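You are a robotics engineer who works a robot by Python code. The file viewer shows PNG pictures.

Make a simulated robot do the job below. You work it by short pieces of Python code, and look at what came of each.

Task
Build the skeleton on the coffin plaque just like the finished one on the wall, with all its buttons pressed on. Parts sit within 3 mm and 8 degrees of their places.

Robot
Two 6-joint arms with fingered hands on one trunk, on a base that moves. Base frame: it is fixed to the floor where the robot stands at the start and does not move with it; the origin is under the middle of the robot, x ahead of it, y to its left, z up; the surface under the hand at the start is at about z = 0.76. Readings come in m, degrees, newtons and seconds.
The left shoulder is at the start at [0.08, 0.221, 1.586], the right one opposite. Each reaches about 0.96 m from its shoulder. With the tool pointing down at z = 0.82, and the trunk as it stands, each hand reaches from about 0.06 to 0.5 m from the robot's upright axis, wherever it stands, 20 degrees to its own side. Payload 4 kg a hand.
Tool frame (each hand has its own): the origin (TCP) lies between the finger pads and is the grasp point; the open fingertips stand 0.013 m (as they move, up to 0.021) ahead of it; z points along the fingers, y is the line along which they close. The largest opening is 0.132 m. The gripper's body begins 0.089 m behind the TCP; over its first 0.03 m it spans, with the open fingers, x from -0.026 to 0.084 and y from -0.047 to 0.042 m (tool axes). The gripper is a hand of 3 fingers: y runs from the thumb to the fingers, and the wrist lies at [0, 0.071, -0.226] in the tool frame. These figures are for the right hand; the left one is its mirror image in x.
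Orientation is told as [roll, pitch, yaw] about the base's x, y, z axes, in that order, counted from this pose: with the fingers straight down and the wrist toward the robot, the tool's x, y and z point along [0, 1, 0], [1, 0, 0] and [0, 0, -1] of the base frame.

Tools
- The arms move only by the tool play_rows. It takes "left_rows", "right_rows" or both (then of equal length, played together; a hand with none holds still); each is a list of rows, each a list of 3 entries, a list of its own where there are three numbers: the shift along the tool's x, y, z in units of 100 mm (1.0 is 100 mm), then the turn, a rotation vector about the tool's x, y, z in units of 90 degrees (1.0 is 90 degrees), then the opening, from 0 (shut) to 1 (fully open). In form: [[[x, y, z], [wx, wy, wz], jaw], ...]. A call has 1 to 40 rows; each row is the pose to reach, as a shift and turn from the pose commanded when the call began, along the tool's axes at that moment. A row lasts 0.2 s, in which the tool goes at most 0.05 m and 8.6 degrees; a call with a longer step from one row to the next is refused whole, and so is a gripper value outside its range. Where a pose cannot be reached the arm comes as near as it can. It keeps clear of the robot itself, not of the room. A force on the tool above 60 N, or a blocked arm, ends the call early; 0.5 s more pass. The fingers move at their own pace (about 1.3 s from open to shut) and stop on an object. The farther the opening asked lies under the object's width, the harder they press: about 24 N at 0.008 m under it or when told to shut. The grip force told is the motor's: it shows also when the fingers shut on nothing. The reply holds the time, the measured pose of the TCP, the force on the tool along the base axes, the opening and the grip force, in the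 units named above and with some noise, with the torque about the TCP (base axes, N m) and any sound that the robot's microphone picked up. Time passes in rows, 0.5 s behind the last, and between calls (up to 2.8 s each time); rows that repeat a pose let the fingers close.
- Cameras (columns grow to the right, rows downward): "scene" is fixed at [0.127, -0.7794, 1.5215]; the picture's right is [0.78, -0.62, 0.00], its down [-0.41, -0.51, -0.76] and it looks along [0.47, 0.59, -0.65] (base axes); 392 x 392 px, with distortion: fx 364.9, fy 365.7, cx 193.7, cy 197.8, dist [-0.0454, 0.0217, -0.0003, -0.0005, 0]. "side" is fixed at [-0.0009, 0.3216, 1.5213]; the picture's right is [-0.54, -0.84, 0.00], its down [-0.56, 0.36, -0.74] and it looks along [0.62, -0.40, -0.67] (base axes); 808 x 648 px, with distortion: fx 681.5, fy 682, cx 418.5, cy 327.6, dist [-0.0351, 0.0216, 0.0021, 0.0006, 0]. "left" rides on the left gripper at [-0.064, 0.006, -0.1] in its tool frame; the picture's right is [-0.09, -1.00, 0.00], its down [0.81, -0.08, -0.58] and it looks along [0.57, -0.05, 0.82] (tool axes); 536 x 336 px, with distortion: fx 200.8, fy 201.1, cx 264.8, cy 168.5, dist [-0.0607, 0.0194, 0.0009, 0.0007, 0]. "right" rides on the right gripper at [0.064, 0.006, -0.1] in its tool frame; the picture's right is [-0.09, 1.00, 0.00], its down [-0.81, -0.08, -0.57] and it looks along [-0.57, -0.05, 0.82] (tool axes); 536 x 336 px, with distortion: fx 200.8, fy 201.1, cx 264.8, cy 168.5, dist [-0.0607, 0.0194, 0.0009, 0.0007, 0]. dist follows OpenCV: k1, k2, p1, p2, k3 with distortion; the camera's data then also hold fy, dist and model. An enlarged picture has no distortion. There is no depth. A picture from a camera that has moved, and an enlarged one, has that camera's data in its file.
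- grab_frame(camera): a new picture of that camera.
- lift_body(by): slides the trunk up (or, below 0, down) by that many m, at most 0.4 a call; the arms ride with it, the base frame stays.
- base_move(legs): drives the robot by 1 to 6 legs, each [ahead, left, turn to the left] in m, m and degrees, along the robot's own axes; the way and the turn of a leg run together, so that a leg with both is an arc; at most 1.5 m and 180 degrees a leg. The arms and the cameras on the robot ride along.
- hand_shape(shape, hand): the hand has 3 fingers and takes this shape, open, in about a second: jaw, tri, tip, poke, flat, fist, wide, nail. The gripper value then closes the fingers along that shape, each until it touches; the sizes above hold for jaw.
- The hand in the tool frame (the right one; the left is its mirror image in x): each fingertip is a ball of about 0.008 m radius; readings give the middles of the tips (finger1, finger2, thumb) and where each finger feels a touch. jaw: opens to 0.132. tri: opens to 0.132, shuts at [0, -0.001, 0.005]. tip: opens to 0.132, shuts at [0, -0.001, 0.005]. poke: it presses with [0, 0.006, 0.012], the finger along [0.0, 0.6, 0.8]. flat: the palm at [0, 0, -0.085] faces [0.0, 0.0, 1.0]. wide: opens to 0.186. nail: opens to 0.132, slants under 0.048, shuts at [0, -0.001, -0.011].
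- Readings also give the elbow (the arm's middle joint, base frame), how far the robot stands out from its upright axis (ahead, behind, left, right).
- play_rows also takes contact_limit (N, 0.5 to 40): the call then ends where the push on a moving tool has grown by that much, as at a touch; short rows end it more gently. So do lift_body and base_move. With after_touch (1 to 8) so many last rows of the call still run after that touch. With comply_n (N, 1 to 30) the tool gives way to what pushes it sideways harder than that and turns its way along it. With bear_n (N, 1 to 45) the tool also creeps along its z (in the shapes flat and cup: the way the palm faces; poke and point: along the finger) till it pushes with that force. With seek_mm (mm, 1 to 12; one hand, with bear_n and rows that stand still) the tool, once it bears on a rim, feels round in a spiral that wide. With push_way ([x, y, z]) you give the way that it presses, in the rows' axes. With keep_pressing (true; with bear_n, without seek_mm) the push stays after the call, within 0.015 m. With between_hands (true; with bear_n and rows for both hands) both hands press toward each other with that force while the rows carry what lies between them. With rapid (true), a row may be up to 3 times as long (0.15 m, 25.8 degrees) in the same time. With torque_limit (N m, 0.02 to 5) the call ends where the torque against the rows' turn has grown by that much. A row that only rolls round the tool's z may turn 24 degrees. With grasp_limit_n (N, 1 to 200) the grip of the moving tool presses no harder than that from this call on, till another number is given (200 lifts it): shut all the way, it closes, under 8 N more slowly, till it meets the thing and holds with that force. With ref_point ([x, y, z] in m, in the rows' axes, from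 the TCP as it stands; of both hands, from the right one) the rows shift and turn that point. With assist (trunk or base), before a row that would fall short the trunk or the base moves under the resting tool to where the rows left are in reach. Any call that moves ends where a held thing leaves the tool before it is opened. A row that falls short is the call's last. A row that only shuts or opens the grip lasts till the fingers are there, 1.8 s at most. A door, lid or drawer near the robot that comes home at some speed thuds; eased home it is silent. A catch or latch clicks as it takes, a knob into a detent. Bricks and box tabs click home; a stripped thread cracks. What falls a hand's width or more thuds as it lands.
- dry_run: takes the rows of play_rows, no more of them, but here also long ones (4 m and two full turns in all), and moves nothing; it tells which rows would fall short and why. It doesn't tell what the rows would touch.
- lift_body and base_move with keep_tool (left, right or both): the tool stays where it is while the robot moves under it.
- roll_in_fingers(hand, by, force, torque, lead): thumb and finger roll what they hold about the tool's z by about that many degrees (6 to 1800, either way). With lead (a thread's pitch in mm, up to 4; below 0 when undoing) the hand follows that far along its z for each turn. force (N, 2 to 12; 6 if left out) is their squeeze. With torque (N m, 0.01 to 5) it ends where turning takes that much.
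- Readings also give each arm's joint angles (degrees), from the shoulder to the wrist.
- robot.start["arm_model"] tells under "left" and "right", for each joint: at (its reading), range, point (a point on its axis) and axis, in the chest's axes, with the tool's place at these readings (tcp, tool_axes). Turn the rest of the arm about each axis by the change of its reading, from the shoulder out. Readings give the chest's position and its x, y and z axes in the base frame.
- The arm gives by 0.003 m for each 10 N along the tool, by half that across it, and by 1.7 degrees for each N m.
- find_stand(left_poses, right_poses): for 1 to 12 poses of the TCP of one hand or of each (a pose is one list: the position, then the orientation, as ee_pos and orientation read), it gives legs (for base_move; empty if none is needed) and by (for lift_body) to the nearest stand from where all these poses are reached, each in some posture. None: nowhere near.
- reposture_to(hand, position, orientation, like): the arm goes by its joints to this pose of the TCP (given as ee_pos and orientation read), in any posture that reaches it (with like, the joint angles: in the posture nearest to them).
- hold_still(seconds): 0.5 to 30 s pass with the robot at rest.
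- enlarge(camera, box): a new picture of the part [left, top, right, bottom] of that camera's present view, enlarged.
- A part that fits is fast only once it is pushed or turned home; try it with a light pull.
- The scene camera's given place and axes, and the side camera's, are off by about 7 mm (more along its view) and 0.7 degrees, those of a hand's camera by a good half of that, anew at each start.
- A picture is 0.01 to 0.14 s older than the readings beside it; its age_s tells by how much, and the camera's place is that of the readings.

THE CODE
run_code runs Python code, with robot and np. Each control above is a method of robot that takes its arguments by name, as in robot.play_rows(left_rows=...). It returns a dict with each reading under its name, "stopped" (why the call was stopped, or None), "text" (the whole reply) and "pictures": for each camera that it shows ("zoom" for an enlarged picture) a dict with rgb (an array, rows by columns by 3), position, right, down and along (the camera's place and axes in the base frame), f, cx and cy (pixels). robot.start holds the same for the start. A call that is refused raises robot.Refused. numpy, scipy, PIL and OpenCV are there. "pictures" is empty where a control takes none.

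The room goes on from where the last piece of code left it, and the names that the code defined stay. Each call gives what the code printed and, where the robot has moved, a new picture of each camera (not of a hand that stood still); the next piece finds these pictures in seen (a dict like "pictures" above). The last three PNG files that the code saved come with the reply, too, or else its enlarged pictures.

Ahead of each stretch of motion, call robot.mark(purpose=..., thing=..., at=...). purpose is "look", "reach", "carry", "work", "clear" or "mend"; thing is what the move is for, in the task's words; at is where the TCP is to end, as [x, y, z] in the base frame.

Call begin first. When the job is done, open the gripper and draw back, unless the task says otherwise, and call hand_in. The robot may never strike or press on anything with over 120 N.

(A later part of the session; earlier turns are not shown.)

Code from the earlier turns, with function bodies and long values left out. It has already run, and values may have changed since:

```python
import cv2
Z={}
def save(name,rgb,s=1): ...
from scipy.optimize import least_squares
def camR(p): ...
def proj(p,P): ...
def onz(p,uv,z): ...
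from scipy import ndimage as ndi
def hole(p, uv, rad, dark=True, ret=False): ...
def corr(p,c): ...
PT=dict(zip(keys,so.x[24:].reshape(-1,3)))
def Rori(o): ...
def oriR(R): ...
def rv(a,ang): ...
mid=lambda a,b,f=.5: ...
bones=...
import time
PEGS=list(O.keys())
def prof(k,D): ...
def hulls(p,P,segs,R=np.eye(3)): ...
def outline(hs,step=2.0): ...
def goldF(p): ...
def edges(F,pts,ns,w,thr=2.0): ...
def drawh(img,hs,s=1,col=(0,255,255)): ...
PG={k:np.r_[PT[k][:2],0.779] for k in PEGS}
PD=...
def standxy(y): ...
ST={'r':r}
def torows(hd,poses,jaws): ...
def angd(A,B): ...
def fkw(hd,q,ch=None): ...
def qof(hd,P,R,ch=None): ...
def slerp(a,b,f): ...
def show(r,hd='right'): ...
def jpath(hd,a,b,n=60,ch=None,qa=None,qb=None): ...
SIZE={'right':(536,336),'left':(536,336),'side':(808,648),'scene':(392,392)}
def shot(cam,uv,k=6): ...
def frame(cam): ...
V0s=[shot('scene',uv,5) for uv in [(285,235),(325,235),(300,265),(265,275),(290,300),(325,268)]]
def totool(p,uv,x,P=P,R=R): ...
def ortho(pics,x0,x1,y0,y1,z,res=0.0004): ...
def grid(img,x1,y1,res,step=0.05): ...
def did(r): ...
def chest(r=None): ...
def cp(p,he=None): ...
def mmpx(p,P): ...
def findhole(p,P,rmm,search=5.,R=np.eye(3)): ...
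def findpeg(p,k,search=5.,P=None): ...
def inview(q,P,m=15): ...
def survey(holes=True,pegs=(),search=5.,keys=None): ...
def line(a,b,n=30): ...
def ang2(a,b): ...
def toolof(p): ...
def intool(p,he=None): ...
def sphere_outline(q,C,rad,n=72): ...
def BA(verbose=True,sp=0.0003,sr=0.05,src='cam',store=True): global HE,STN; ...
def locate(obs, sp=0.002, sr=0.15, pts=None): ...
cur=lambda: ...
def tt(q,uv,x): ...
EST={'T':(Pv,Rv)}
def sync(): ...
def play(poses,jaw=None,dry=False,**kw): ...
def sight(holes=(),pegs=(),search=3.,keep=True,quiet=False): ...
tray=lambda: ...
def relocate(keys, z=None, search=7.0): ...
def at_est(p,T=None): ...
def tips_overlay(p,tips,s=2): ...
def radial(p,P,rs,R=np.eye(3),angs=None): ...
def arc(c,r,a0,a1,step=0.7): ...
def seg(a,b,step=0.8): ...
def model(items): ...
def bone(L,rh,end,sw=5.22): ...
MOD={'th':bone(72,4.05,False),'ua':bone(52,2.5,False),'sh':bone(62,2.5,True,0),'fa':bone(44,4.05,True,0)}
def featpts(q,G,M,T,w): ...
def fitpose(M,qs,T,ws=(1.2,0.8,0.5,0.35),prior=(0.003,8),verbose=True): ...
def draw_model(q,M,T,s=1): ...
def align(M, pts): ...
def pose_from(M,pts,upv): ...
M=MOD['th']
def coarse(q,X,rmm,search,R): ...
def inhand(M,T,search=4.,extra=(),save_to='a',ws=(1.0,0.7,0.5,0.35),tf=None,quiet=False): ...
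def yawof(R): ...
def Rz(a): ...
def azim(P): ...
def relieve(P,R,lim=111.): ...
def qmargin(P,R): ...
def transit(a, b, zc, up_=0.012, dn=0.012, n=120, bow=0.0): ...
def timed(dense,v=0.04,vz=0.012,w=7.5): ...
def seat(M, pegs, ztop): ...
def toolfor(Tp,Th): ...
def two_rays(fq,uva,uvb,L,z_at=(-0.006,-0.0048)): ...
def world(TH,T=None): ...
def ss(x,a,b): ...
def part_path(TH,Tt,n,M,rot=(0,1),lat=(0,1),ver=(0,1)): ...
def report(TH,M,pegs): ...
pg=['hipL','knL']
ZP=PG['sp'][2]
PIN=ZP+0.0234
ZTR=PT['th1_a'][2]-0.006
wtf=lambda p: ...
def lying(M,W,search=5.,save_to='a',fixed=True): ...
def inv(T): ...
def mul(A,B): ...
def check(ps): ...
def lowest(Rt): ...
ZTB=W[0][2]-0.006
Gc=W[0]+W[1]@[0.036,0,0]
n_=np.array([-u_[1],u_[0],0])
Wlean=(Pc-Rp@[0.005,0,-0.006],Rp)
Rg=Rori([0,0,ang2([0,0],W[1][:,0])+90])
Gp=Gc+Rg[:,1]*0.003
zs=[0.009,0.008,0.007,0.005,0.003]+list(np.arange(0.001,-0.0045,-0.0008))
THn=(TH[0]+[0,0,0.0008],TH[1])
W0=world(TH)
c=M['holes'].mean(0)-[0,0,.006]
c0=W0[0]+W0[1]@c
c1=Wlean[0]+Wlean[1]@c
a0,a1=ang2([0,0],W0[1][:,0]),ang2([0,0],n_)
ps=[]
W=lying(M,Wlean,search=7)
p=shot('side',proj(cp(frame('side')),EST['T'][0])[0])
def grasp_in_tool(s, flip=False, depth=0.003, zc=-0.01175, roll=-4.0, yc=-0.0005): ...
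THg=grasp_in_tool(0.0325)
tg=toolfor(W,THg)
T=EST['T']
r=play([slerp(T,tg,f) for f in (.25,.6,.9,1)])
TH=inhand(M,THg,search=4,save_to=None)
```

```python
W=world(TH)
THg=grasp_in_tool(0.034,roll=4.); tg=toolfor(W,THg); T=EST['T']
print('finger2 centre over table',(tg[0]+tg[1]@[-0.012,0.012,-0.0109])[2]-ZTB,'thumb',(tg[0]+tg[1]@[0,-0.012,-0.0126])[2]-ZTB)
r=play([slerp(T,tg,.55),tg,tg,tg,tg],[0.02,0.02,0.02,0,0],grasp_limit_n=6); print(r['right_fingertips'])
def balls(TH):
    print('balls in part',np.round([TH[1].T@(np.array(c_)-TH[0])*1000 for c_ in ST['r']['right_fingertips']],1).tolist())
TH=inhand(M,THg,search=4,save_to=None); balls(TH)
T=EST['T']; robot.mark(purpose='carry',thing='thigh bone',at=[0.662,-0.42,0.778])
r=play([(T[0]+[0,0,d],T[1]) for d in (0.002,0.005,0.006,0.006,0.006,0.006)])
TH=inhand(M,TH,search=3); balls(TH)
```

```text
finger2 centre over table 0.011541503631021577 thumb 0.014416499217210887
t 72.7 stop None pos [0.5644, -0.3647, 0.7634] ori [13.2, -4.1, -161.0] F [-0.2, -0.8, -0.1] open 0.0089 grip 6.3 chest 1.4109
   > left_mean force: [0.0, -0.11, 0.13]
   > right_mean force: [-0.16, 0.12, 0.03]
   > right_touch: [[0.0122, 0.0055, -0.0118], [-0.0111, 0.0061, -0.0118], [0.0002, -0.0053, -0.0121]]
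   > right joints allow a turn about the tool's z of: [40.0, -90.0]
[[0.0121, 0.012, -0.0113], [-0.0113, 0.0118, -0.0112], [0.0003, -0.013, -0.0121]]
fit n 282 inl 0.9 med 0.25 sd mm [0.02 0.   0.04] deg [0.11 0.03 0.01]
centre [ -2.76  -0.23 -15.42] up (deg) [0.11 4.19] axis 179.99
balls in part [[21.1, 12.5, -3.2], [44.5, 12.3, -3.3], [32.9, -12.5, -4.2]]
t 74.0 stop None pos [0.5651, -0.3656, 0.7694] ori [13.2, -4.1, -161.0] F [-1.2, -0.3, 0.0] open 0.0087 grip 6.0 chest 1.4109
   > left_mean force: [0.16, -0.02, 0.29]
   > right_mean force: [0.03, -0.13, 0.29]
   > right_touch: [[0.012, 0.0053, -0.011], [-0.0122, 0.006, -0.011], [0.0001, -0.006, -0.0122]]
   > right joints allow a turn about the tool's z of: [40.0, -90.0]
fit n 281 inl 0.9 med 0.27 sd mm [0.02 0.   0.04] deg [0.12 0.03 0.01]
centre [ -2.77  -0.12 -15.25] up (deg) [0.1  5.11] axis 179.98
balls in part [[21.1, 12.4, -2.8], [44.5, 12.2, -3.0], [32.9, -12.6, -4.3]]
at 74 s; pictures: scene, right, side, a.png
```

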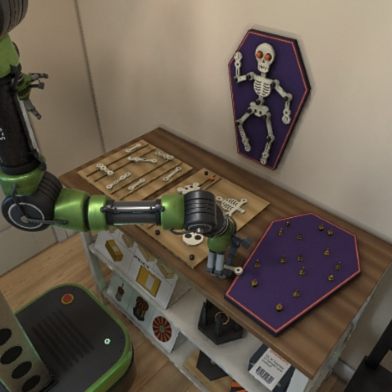

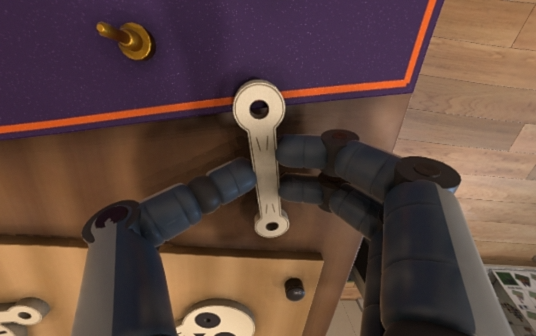

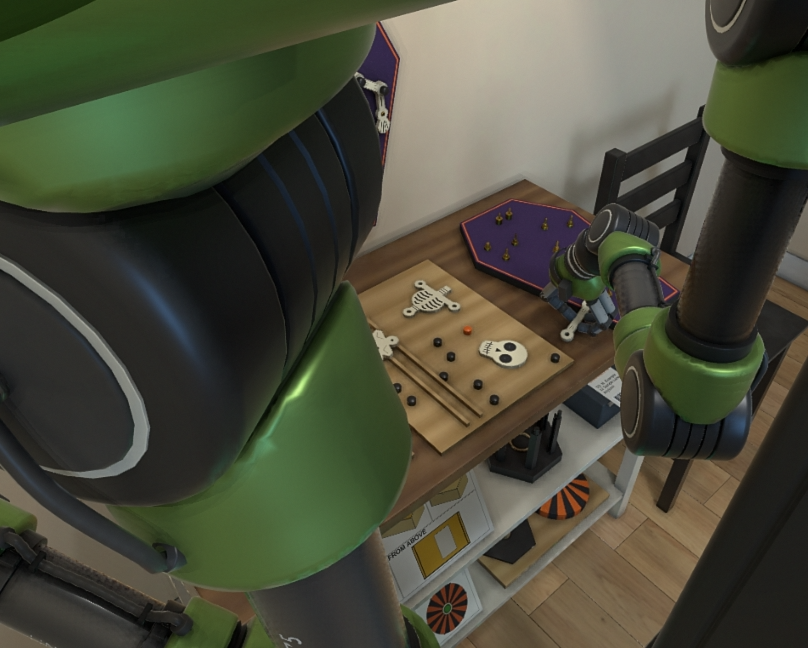

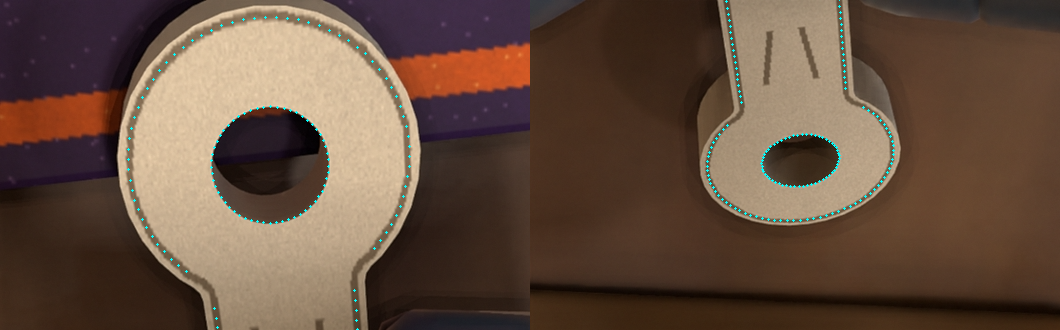

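```python
tg=toolfor(seat(M,pg,PIN+0.006+0.004),TH)
ps=timed(transit(EST['T'],tg,PIN+0.007),v=0.025,vz=0.012); check(ps); print(np.array([p[0] for p in ps]))
r=play(ps)
others=lambda pg:[k for k in PEGS if k not in pg and k not in COVERED]
COVERED=set()
ob=sight(pegs=others(pg),search=4)
TH=inhand(M,TH,search=3); balls(TH); report(TH,M,pg)
p=shot('side',proj(cp(frame('side')),EST['T'][0])[0]); save('b',draw_model(cp(p),M,world(TH)))
```

```text
rows 12 margin 19.8 end 20.6 max tilt 13.7 | every row is in reach
[[ 0.5632 -0.3637  0.7736]
 [ 0.5632 -0.3637  0.7847]
 [ 0.5632 -0.3637  0.7958]
 [ 0.564  -0.3642  0.8068]
 [ 0.5786 -0.3732  0.8084]
 [ 0.5939 -0.3827  0.8084]
 [ 0.6091 -0.3921  0.8084]
 [ 0.6245 -0.4016  0.8084]
 [ 0.6398 -0.411   0.8084]
 [ 0.6551 -0.4205  0.8083]
 [ 0.6612 -0.4243  0.8001]
 [ 0.6612 -0.4243  0.7962]]
t 76.9 stop None pos [0.6633, -0.4277, 0.7951] ori [-0.5, -5.1, -117.5] F [0.2, 0.2, -0.1] open 0.0087 grip 5.9 chest 1.411
   > right_touch: [[0.0119, 0.0066, -0.011], [-0.0124, 0.0056, -0.0103], [0.0003, -0.0059, -0.0109]]
   > right joints allow a turn about the tool's z of: [90.0, -60.0]
seen ['knR'] pose [ 0.6603 -0.427   0.7949] [  -0.41   -5.05 -117.42] vs est [-0.92 -2.7  -1.22] err px 0.0
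fit n 280 inl 0.92 med 0.23 sd mm [0.02 0.   0.03] deg [0.12 0.03 0.01]
centre [ -2.74  -0.11 -15.12] up (deg) [0.13 5.14] axis 179.98
balls in part [[21.2, 12.4, -2.7], [44.6, 12.2, -2.9], [32.9, -12.6, -4.2]]
underside holes vs pegs [[-0.87, -2.85, 25.74], [-0.8, -2.68, 26.42]] tilt [ 0.43 -0.33]
at 77 s; pictures: scene, right, side, a.png, b.png
```

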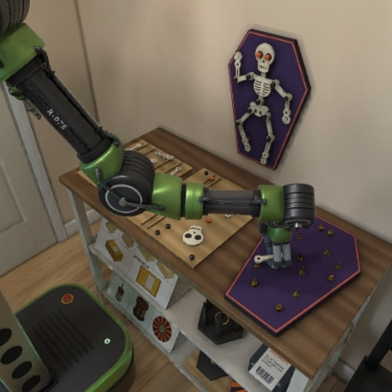

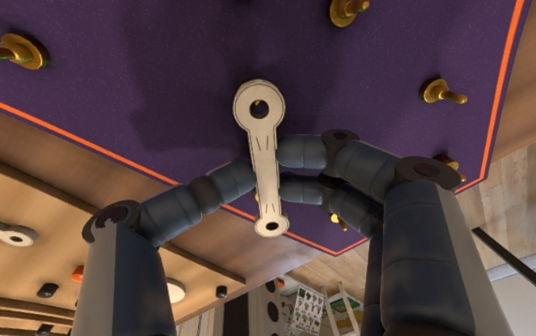

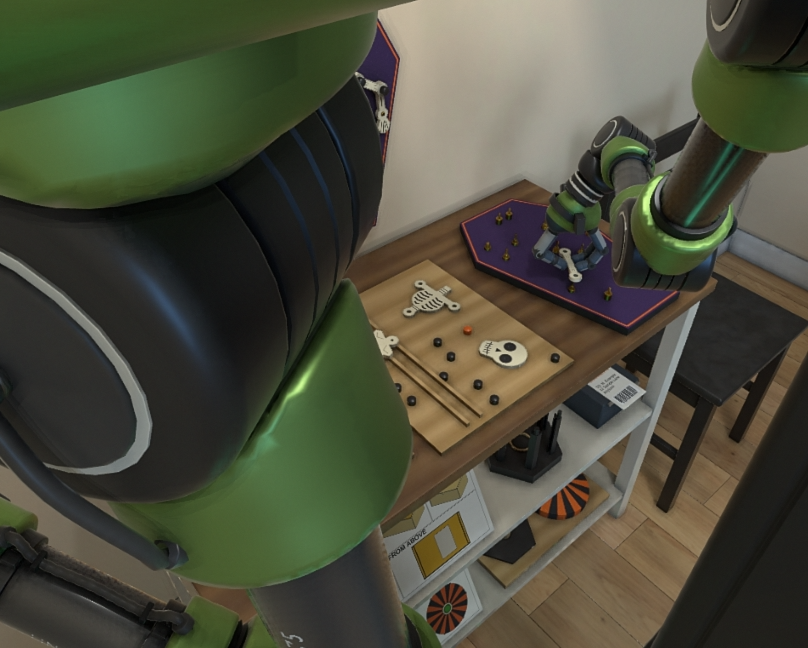

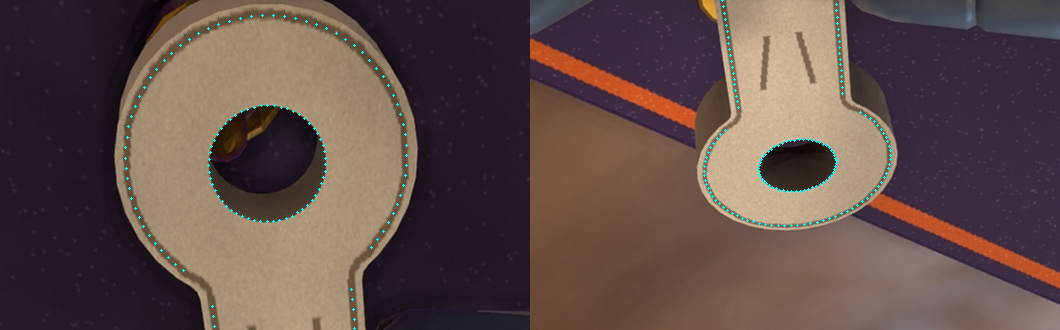

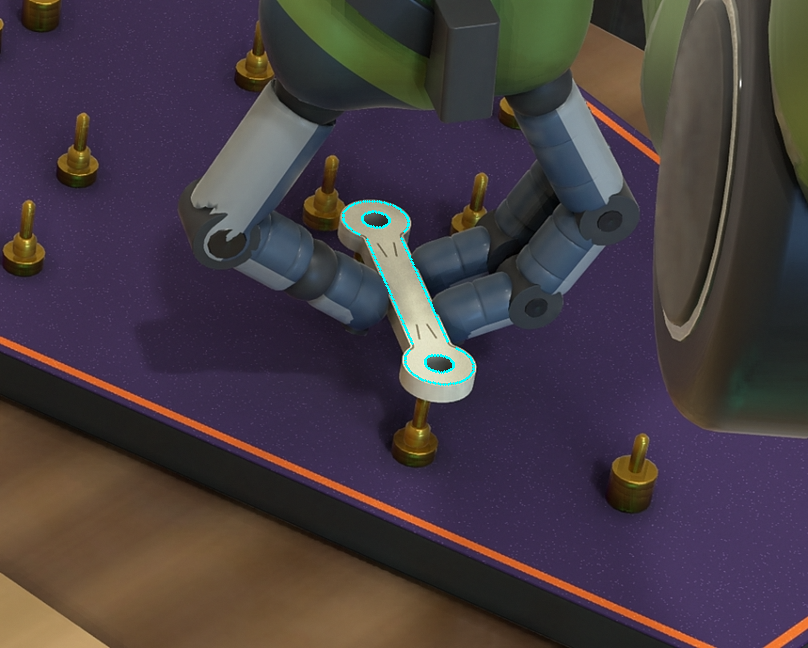

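```python
q1,q2=cp(Z['side_p1']),cp(Z['side_p2'])
cen=np.mean([PG['sp'],(PG['shL']+PG['shR'])/2],0); ax=(PG['shL']+PG['shR'])/2-PG['sp']; ax/=np.linalg.norm(ax); lat=np.cross([0,0,1],ax)
mir=lambda P:P-2*lat*((P-cen)@lat)
HEX=[onz(q1,(257,63),ZP),onz(q1,(635,131),ZP),None,onz(q2,(540,595),ZP),onz(q1,(49,442),ZP),None]
HEX[2]=mir(HEX[3]); HEX[5]=mir(HEX[0]); HEX=np.array(HEX); print(HEX,mir(HEX[1]))
def orangeF(p):
    I=ndi.gaussian_filter(p['rgb'].astype(float),(0.6,0.6,0)); return I[...,0]-I[...,2]
def border_pts(q,step=0.004,w=2.5):
    F=orangeF(q); out=[]; t=np.arange(-w-3.5,w+3.51,0.1); Hh,Wd=F.shape
    for i in range(6):
        a,b=HEX[i],HEX[(i+1)%6]; L=np.linalg.norm(b-a); d=(b-a)/L; n=np.cross([0,0,1],d); s=np.arange(0.006,L-0.006,step); X=a+np.outer(s,d)
        fr=(X-q['position'])@np.array(q['along'])>0.03; X=X[fr]
        if not len(X): continue
        uv=proj(q,(X[:,None]+n*t[None,:,None]/1000).reshape(-1,3)).reshape(len(X),-1,2)
        ins=((uv[...,0]>1)&(uv[...,0]<Wd-2)&(uv[...,1]>1)&(uv[...,1]<Hh-2)).all(1)
        for x,u in zip(X[ins],uv[ins]):
            v=ndi.map_coordinates(F,[u[:,1],u[:,0]],order=1); j=np.argmax(ndi.uniform_filter1d(v,20)); hi=v[max(0,j-5):j+5].mean()
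            if hi<45 or j<26 or j>len(t)-27: continue
            lo1,lo2=v[j-26:j-21].mean(),v[j+21:j+26].mean()
            if max(lo1,lo2)>0.12*hi: continue
            m=np.clip((v[j-26:j+27]-(lo1+lo2)/2)/(hi-(lo1+lo2)/2),0,1); wd=m.sum()*0.1
            if not 2.3<wd<3.7: continue
            tc=(m*t[j-26:j+27]).sum()/m.sum(); out.append((i,proj(q,x+n*tc/1000)[0],wd))
    return out
def line_res(q,i,uvs,HX=None):
    HX=HEX if HX is None else HX; a,b=HX[i],HX[(i+1)%6]; nn=np.cross(a-q['position'],b-q['position']); nn=camR(q).T@nn; nn/=np.linalg.norm(nn[:2])
    return (np.c_[(uvs-[q['cx'],q['cy']])/q['f'],np.ones(len(uvs))]@nn)*q['f']
qs=[q1,q2,cp(Z['s_rib']),cp(Z['scene_p'])]+[cp(p_) for p_ in V0s]+[cp(corr(Z[n],STN[1])) for n in ('r_p1','r_p2')][:0]
fs=cp(frame('side')); fc=cp(frame('scene'))
for X in ([0.87,-0.35,ZP],[0.91,-0.44,ZP],[0.86,-0.55,ZP],[0.52,-0.48,ZP],[0.7,-0.57,ZP],[0.56,-0.56,ZP],[0.7,-0.35,ZP]):
    qs+=[cp(shot('side',proj(fs,X)[0])),cp(shot('scene',proj(fc,X)[0]))]
for it in range(2):
    B=[border_pts(q) for q in qs]
    def res(x):
        HX=np.c_[x[:12].reshape(6,2),np.full(6,x[12])]
        return np.concatenate([line_res(q,i,np.array([b[1] for b in bb if b[0]==i]),HX) for q,bb in zip(qs,B) for i in range(6) if any(b[0]==i for b in bb)])
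    so=least_squares(res,np.r_[HEX[:,:2].ravel(),ZP],x_scale=.001,loss='cauchy',f_scale=0.3); HEX=np.c_[so.x[:12].reshape(6,2),np.full(6,so.x[12])]
print([sum(b[0]==i for bb in B for b in bb) for i in range(6)],np.median(np.abs(so.fun)),np.median([b[2] for bb in B for b in bb]),(so.x[12]-ZP)*1000)
print(np.c_[(HEX-cen)@ax,(HEX-cen)@lat]*1000)
```

```text
[[ 0.9187 -0.5051  0.778 ]
 [ 0.8192 -0.5827  0.778 ]
 [ 0.5274 -0.5596  0.778 ]
 [ 0.5086 -0.4201  0.778 ]
 [ 0.7846 -0.3199  0.778 ]
 [ 0.9003 -0.3691  0.778 ]] [ 0.7839 -0.3205  0.778 ]
[165, 308, 172, 327, 97, 110] 0.09218961421096421 2.937796653503295 -0.045375960462945564
[[ 148.041   -69.2827]
 [  39.0999 -132.6595]
 [-248.0906  -71.1341]
 [-248.0714   71.0706]
 [  39.2741  132.9045]
 [ 148.08     69.2462]]
at 77 s; pictures: 475_zoom.png, 476_zoom.png, 477_zoom.png
```

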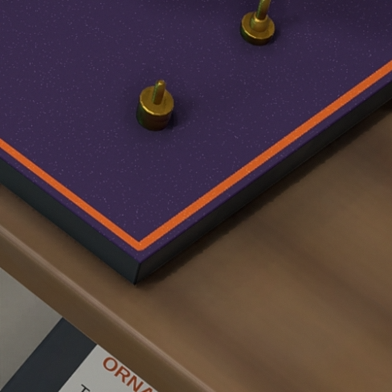

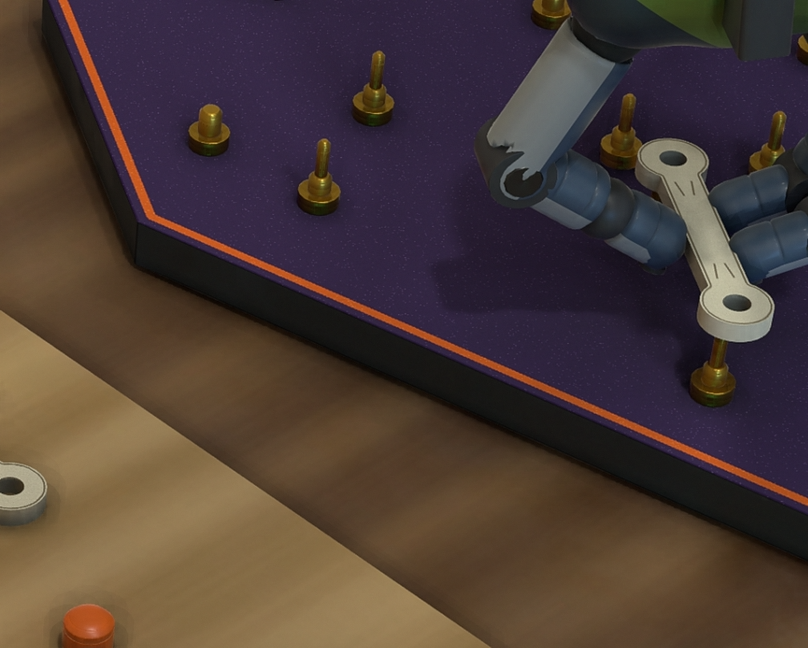

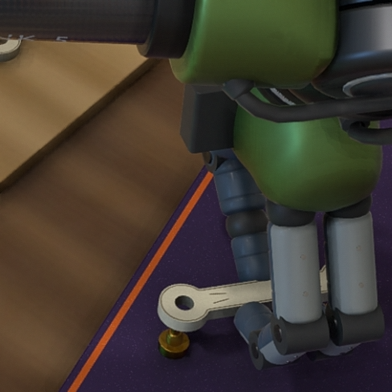

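```python
def tiles(k=3.4):
    W_,H_=SIZE['right']; out=[]
    for v in (50,130,215):
        for u in (78,205,331,458): out.append(shot('right',(u,v),k))
    return out
def peg_pts(q,F,k,w):
    P=PG[k]
    if (P-q['position'])@np.array(q['along'])<0.04: return None
    uv=proj(q,P+[0,0,.01])[0]
    if not(-60<uv[0]<F.shape[1]+60 and -60<uv[1]<F.shape[0]+60): return None
    s=mmpx(q,P); pts,ns=outline(hulls(q,P,prof(k,PD)),max(3,1.0/s)); e,ok=edges(F,pts,ns,max(2.5,w/s),1.2); pts,ns=pts[ok],ns[ok]
    if len(e)==0: return None
    val=lambda X:ndi.map_coordinates(F,[X[:,1],X[:,0]],order=1,mode='nearest'); good=(val(e-ns*3)>2)&(val(e+ns*3)<-5)&(val(e+ns*6)<-5)
    if good.sum()<12: return None
    return pts[good],ns[good],e[good],proj(q,P+[0,0,.008])[0]
def fix(quiet=False,pics=None):
    pics=pics or tiles(); Fs=[goldF(p) for p in pics]; x=np.zeros(6)
    for it,(wb,wp) in enumerate(((5,0),(1.5,0 ),(1.0,1.2),(0.7,0.5))):
        qs=[cp(corr(p,x)) for p in pics]; B=[border_pts(q,0.003,wb) for q in qs]
        BL=[(j,i,np.array([b[1] for b in bb if b[0]==i])) for j,bb in enumerate(B) for i in range(6) if sum(b[0]==i for b in bb)>=3]
        PP=[(j,k,m) for j,(q,F) in enumerate(zip(qs,Fs)) for k in PEGS if wp and k not in COVERED for m in [peg_pts(q,F,k,wp)] if m]
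        def res(x):
            qq=[cp(corr(p,x)) for p in pics]
            return np.concatenate([line_res(qq[j],i,u)/0.6 for j,i,u in BL]+[((m[0]+proj(qq[j],PG[k]+[0,0,.008])[0]-m[3]-m[2])*m[1]).sum(1)/1.2 for j,k,m in PP]+[x[:3]/0.002,x[3:]/np.radians(0.1)])
        so=least_squares(res,x,x_scale=0.001,loss='cauchy',f_scale=2.5); x=so.x
    sdv=np.sqrt(np.diag(np.linalg.inv(so.jac.T@so.jac))); T=toolof(corr(pics[0],x))
    if not quiet: print('fix: lines',sorted({i for _,i,_ in BL}),'pegs',sorted({k for _,k,_ in PP}),'med',round(np.median(np.abs(so.fun[:-6])),2),'sd',np.round(sdv[:3]*1000,2),'pose',T[0],np.round(oriR(T[1]),2),'vs est',np.round((T[0]-EST['T'][0])*1000,2))
    EST['T']=T; return T
t0=time.time(); fix(); print(time.time()-t0); report(TH,M,pg)
f=wtf(shot('right',(260,110))); img=f['rgb'].copy(); drawh(img,hulls(f,PG['hipL'],prof('hipL',PD))[2:]); save('a',img,2)
```

```text
fix: lines [1, 2, 3] pegs ['anL', 'anR', 'elL', 'hipL', 'hipR', 'knR'] med 0.3 sd [0.04 0.06 0.02] pose [ 0.6604 -0.427   0.7951] [  -0.44   -5.04 -117.49] vs est [0.11 0.01 0.13]
8.240214586257935
underside holes vs pegs [[-0.78, -2.88, 25.85], [-0.67, -2.64, 26.57]] tilt [ 0.46 -0.35]
at 77 s; pictures: a.png
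```

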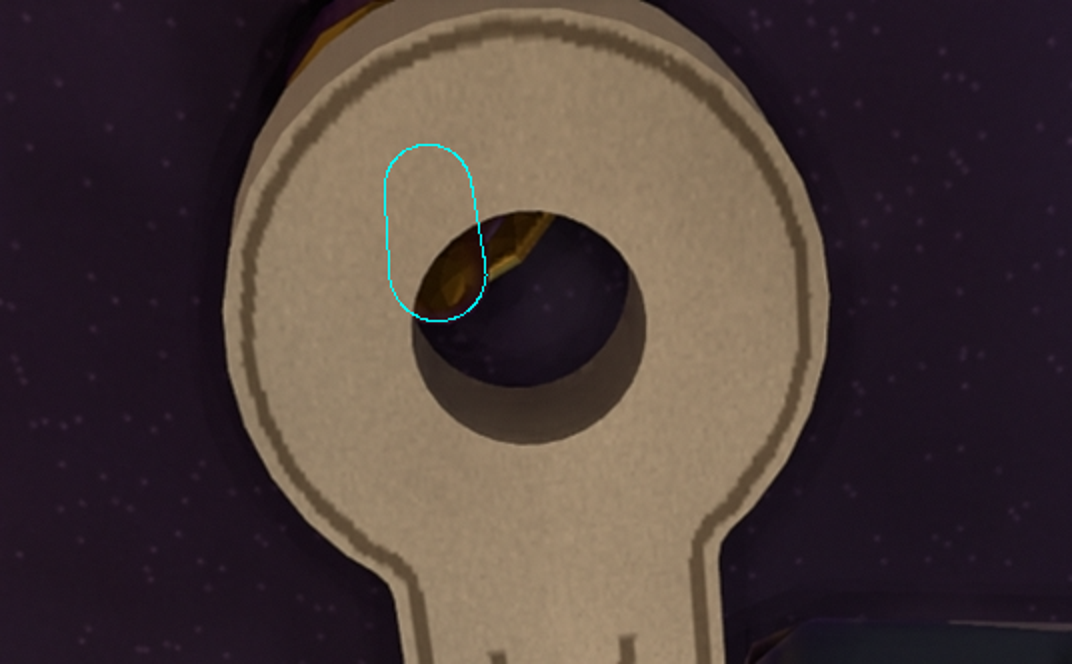

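```python
def at_height(M,pg,TH,h): return toolfor(seat(M,pg,ZP+0.006+h/1000),TH)
ps=[slerp(EST['T'],at_height(M,pg,TH,26),.6)]+[at_height(M,pg,TH,h_) for h_ in (25.5,24.5,22,18.5,15,13)]
r=play(ps,contact_limit=4)
fix(); TH=inhand(M,TH,search=0,ws=(0.7,0.5,0.35)); report(TH,M,pg)
```

```text
t 78.7 stop None pos [0.663, -0.4233, 0.7826] ori [0.4, -5.3, -117.1] F [0.0, -0.7, -1.0] open 0.0083 grip 6.0 chest 1.4107
   > right_touch: [[0.012, 0.0061, -0.0117], [-0.0115, 0.0061, -0.0109], [0.0005, -0.0065, -0.0118]]
   > right joints allow a turn about the tool's z of: [90.0, -260.0]
fix: lines [1, 2, 3] pegs ['anL', 'anR', 'elL', 'hipR', 'knR'] med 0.31 sd [0.03 0.05 0.02] pose [ 0.6609 -0.4236  0.7829] [   0.42   -5.24 -117.08] vs est [-0.31  0.67  1.02]
fit n 276 inl 0.89 med 0.24 sd mm [0.02 0.01 0.04] deg [0.12 0.03 0.01]
centre [ -2.73  -0.74 -15.01] up (deg) [0.11 2.33] axis 179.99
underside holes vs pegs [[-0.11, 1.12, 14.05], [-0.27, 0.84, 13.66]] tilt [1.04 2.72]
at 79 s; pictures: scene, right, side, a.png
```

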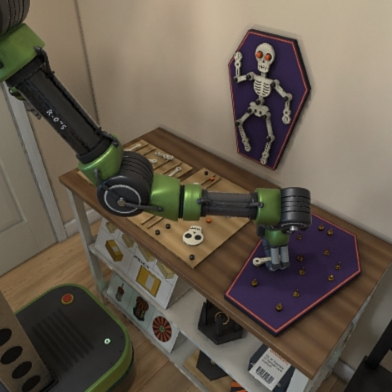

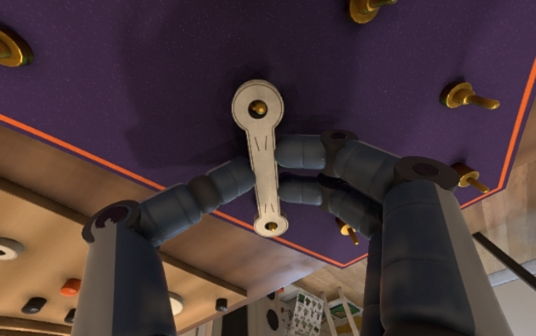

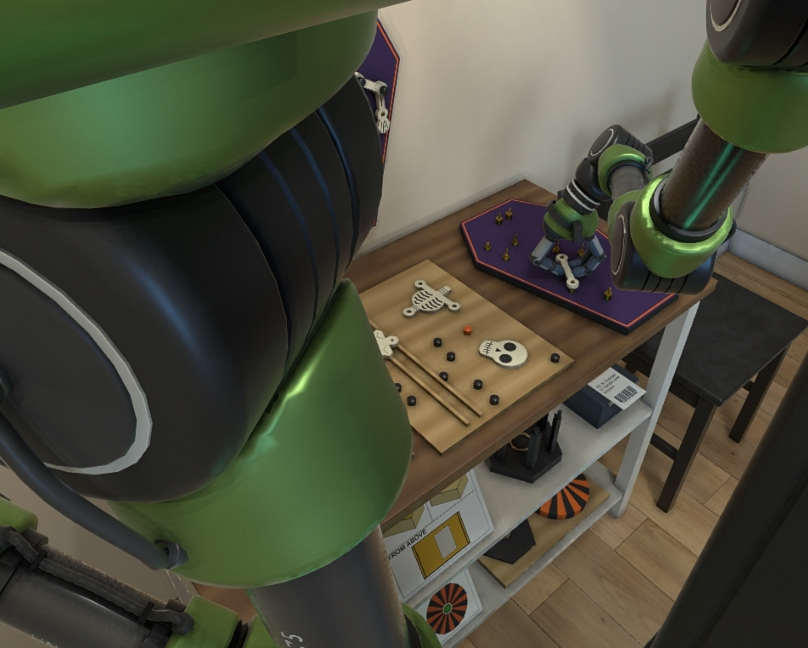

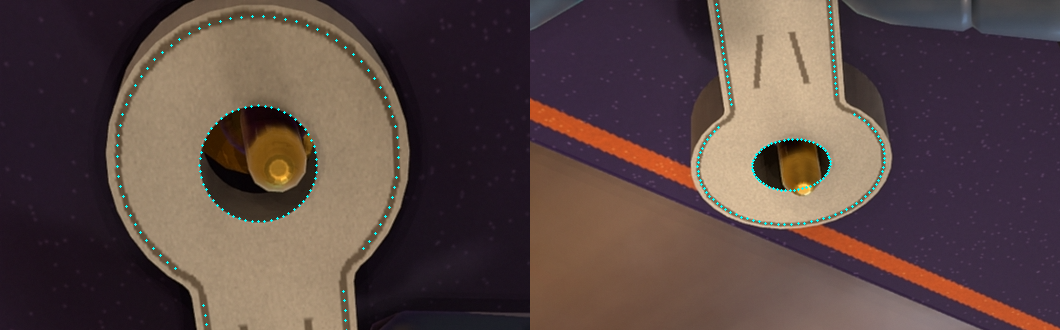

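```python
ps=[at_height(M,pg,TH,h_) for h_ in (13.2,12,11,10,9.2,8.4,7.6,6.8,6)]
r=play(ps,contact_limit=3)
fix(); TH=inhand(M,TH,search=0,ws=(0.7,0.5,0.35)); report(TH,M,pg)
```

```text
t 80.9 stop None pos [0.6635, -0.4237, 0.7757] ori [0.0, -2.5, -117.6] F [0.4, -0.3, 2.8] open 0.0084 grip 6.4 chest 1.4108
   > right_touch: [[0.0103, 0.006, -0.0113], [-0.0111, 0.0056, -0.0105], [0.0002, -0.0082, -0.0086]]
   > right joints allow a turn about the tool's z of: [90.0, -260.0]
fix: lines [2, 3] pegs ['anL', 'anR', 'elL', 'hipR', 'knR'] med 0.34 sd [0.03 0.05 0.02] pose [ 0.6621 -0.4238  0.7768] [  -0.1    -2.48 -117.59] vs est [0.83 0.33 1.79]
fit n 261 inl 0.89 med 0.27 sd mm [0.02 0.01 0.04] deg [0.12 0.04 0.01]
centre [ -2.73  -0.63 -15.12] up (deg) [0.33 2.29] axis 179.74
underside holes vs pegs [[0.79, 0.23, 7.65], [0.8, 0.28, 8.2]] tilt [ 0.46 -0.04]
at 81 s; pictures: scene, right, side, a.png
```

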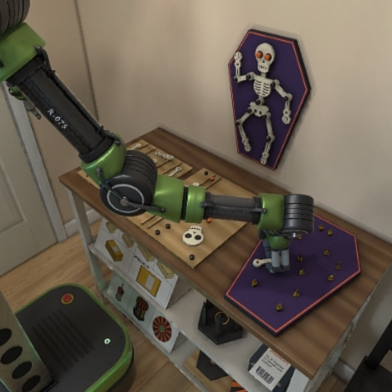

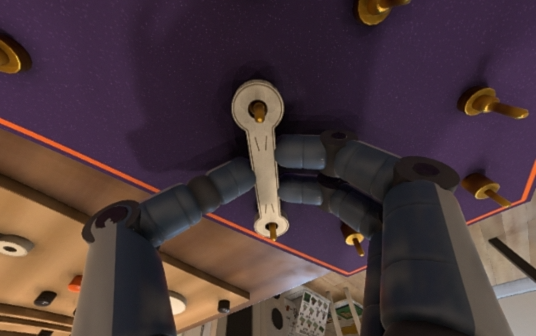

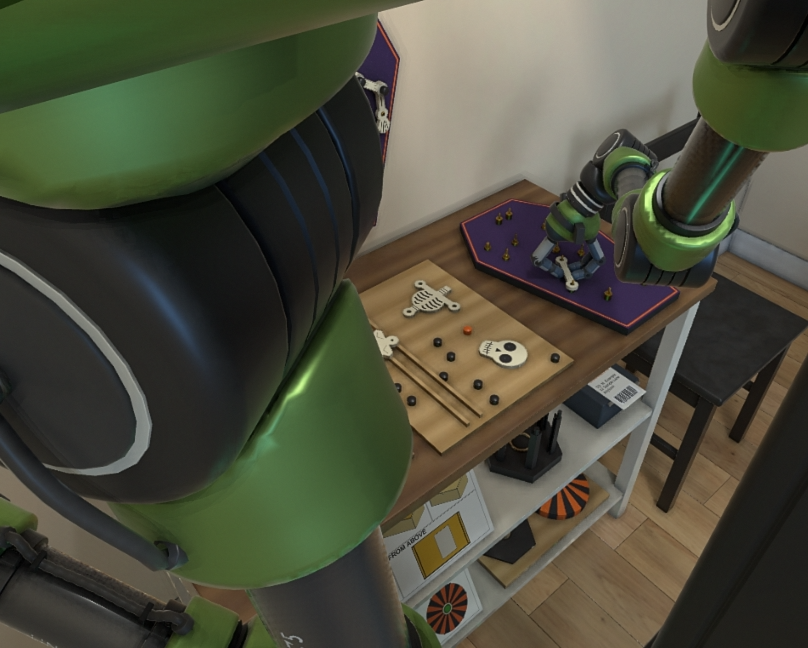

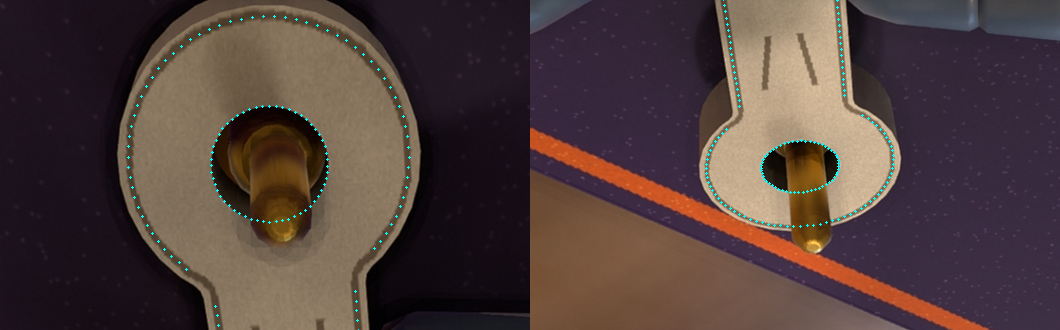

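```python
T=EST['T']; W=world(TH)
robot.mark(purpose='clear',thing='thigh bone',at=[0.662,-0.424,0.815])
r=play([T,T]+[(T[0]+[0,0,d],T[1]) for d in (0.002,0.010,0.022,0.034,0.04)],[0.022]*7)
COVERED|={'hipL','knL'}
fix(); W=lying(M,seat(M,pg,ZP+0.0111),search=0)
def seated(M,W,pg):
    e=[(W[0]+W[1]@(h_-[0,0,.006])-PG[k])*1000 for h_,k in zip(M['holes'],pg)]; print('SEATED? underside holes vs pegs',np.round(e,2).tolist(),'tilt',np.round(np.degrees(W[1][:2,2]),2))
seated(M,W,pg); PLACED={'thL':(M,W)}
p=shot('side',proj(cp(frame('side')),W[0])[0]); save('b',p['rgb'])
```

```text
t 83.8 stop None pos [0.6624, -0.4228, 0.8147] ori [-0.1, -2.5, -117.6] F [-0.3, -0.3, -0.3] open 0.0228 grip 0.0 chest 1.4107
   > right joints allow a turn about the tool's z of: [90.0, -40.0]
fix: lines [1, 3] pegs ['anR', 'elL', 'hipR', 'knR'] med 0.19 sd [0.05 0.08 0.02] pose [ 0.6613 -0.4226  0.8147] [  -0.12   -2.48 -117.61] vs est [-0.78  1.23 -2.09]
fit n 275 inl 0.96 med 0.19 sd mm [0.02 0.01 0.06] deg [0.18 0.1  0.01]
centre [ 659.82 -422.12  789.02] up (deg) [-0.02  0.02] axis 152.59
SEATED? underside holes vs pegs [[0.39, -0.5, 5.1], [0.44, -0.36, 5.07]] tilt [-0.02  0.02]
at 84 s; pictures: scene, right, side, a.png, b.png
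```

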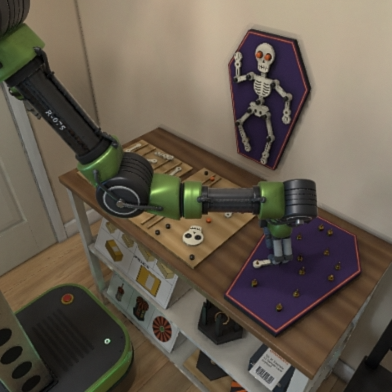

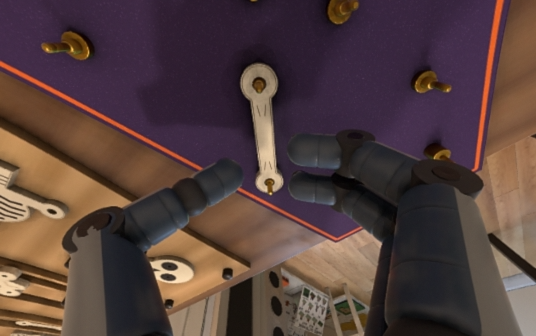

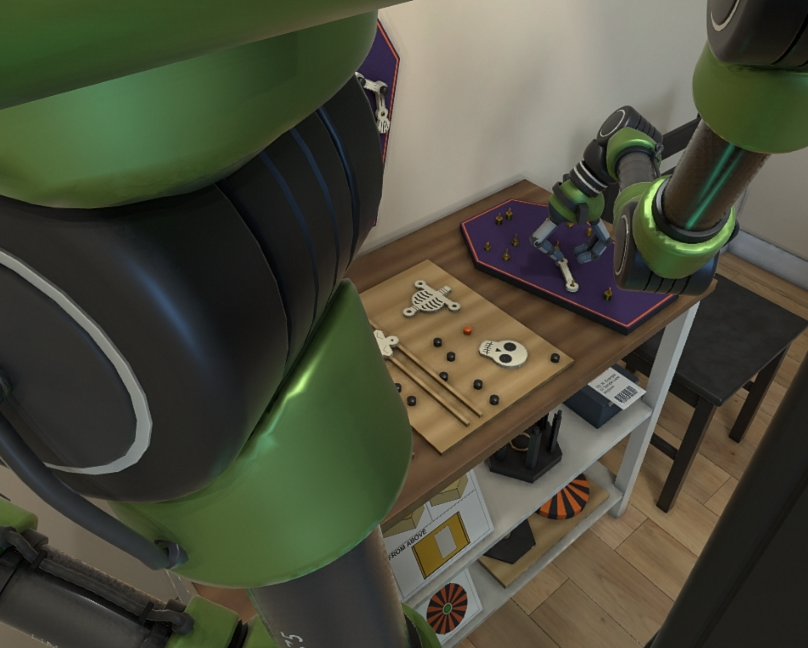

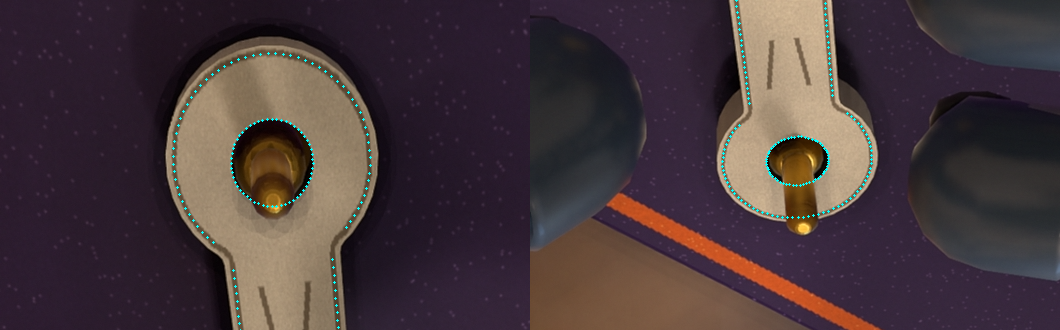

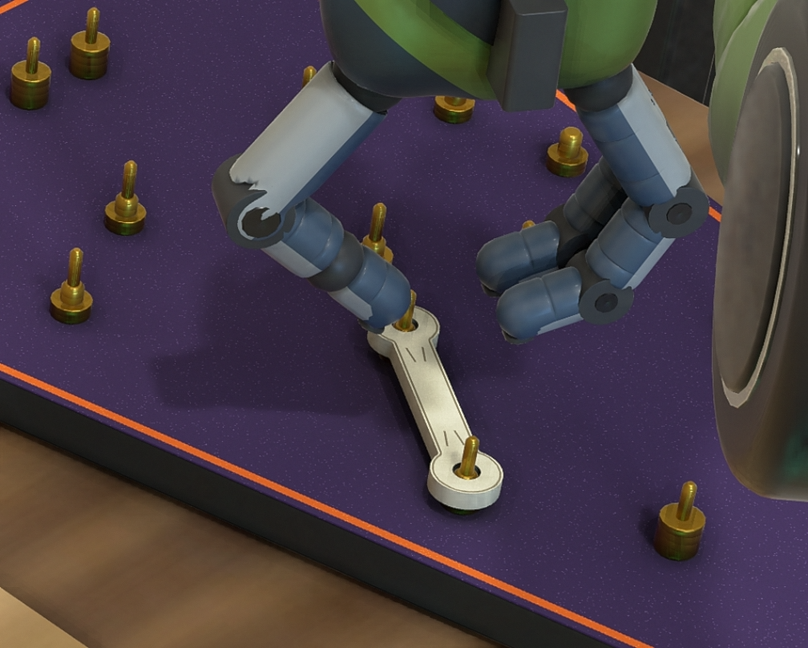

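```python
def ortho_part(pics,T,x0,x1,y0,y1,res=0.15):
    xs=np.arange(x0,x1,res); ys=np.arange(y1,y0,-res); X,Y=np.meshgrid(xs,ys); pts=T[0]+np.c_[X.ravel(),Y.ravel(),np.zeros(X.size)]/1000@T[1].T
    out=np.zeros((X.size,3),np.uint8)
    for p in pics:
        uv=proj(p,pts); Hh,W_=p['rgb'].shape[:2]; m=(uv[:,0]>1)&(uv[:,0]<W_-2)&(uv[:,1]>1)&(uv[:,1]<Hh-2)
        for c in range(3): out[m,c]=ndi.map_coordinates(p['rgb'][...,c],[uv[m,1],uv[m,0]],order=1)
    return out.reshape(X.shape+(3,))
def pgrid(img,x0,y1,res=0.15,step=10):
    img=img.copy()
    for x in range(-100,150,step):
        u=int(round((x-x0)/res))
        if 0<=u<img.shape[1]: img[::5,u]=(0,255,255); cv2.putText(img,str(x),(u+2,11),0,0.4,(255,255,0))
    for y in range(-100,100,step):
        v=int(round((y1-y)/res))
        if 0<=v<img.shape[0]: img[v,::5]=(0,255,255); cv2.putText(img,str(y),(2,v-2),0,0.4,(255,255,0))
    return img
ZU=np.array([0,0,1.])
WP={k:pose_from(MOD[k[:2]],[PT[v[0]],PT[v[1]]],ZU) for k,v in bones.items()}
ims=[pgrid(ortho_part([cp(Z[n])],WP[k],-20,110,-25,25),-20,25) for k,n in (('fa1','s_t3'),('fa2','s_fa2'),('sh1','s_t2'))]
save('a',np.vstack(ims))
def frame2(o,xp): 
    ex=(xp-o)*[1,1,0]; ex/=np.linalg.norm(ex); return o,np.c_[ex,np.cross(ZU,ex),ZU]
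q=cp(Z['s_sk']); PT['sk_a']=onz(q,hole(Z['s_sk'],(371,229.5),36),ZTR+.006); PT['sk_b']=onz(q,hole(Z['s_sk'],(344,301.5),36),ZTR+.006); print(np.linalg.norm(PT['sk_a']-PT['sk_b']))
d=PT['sk_a']-PT['sk_b']; m_=mid('sk_a','sk_b')
WP['rib']=frame2(PT['rib_s'],mid('rib_a','rib_b')); WP['pel']=frame2(mid('pel_a','pel_b'),PT['pel_s']); WP['sk']=frame2(m_,m_+np.array([d[1],-d[0],0]))
save('b',pgrid(ortho_part([cp(Z['s_rib'])],WP['rib'],-20,110,-58,58),-20,58))
save('c',np.hstack([pgrid(ortho_part([cp(Z['s_pel'])],WP['pel'],-25,55,-50,50),-25,50),pgrid(ortho_part([cp(Z['s_sk'])],WP['sk'],-50,40,-50,50),-50,50)]))
for k,ks in (('rib',['rib_s','rib_a','rib_b']),('pel',['pel_s','pel_a','pel_b']),('sk',['sk_a','sk_b'])): print(k,np.round([WP[k][1].T@(PT[x]-WP[k][0])*1000 for x in ks],2).tolist(),ang2([0,0],WP[k][1][:,0]))
print(np.round([[(PG[k]-PG['sp'])@ax*1000,(PG[k]-PG['sp'])@lat*1000] for k in ('shL','shR','hipL','hipR','eyeL','eyeR')],2))
```

```text
0.02800993954013666
rib [[0.0, 0.0, 0.0], [66.08, 42.05, 0.0], [66.0, -42.05, 0.0]] -79.2352279322113
pel [[36.03, -0.0, -0.01], [0.02, 28.03, 0.01], [-0.02, -28.03, -0.01]] -101.3684316488996
sk [[0.0, 14.0, 0.0], [-0.0, -14.0, -0.0]] -142.3455837265823
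[[ 66.09  42.02]
 [ 66.07 -42.02]
 [-35.99  28.04]
 [-35.99 -27.94]
 [136.12  13.93]
 [136.16 -14.03]]
at 84 s; pictures: a.png, b.png, c.png
```

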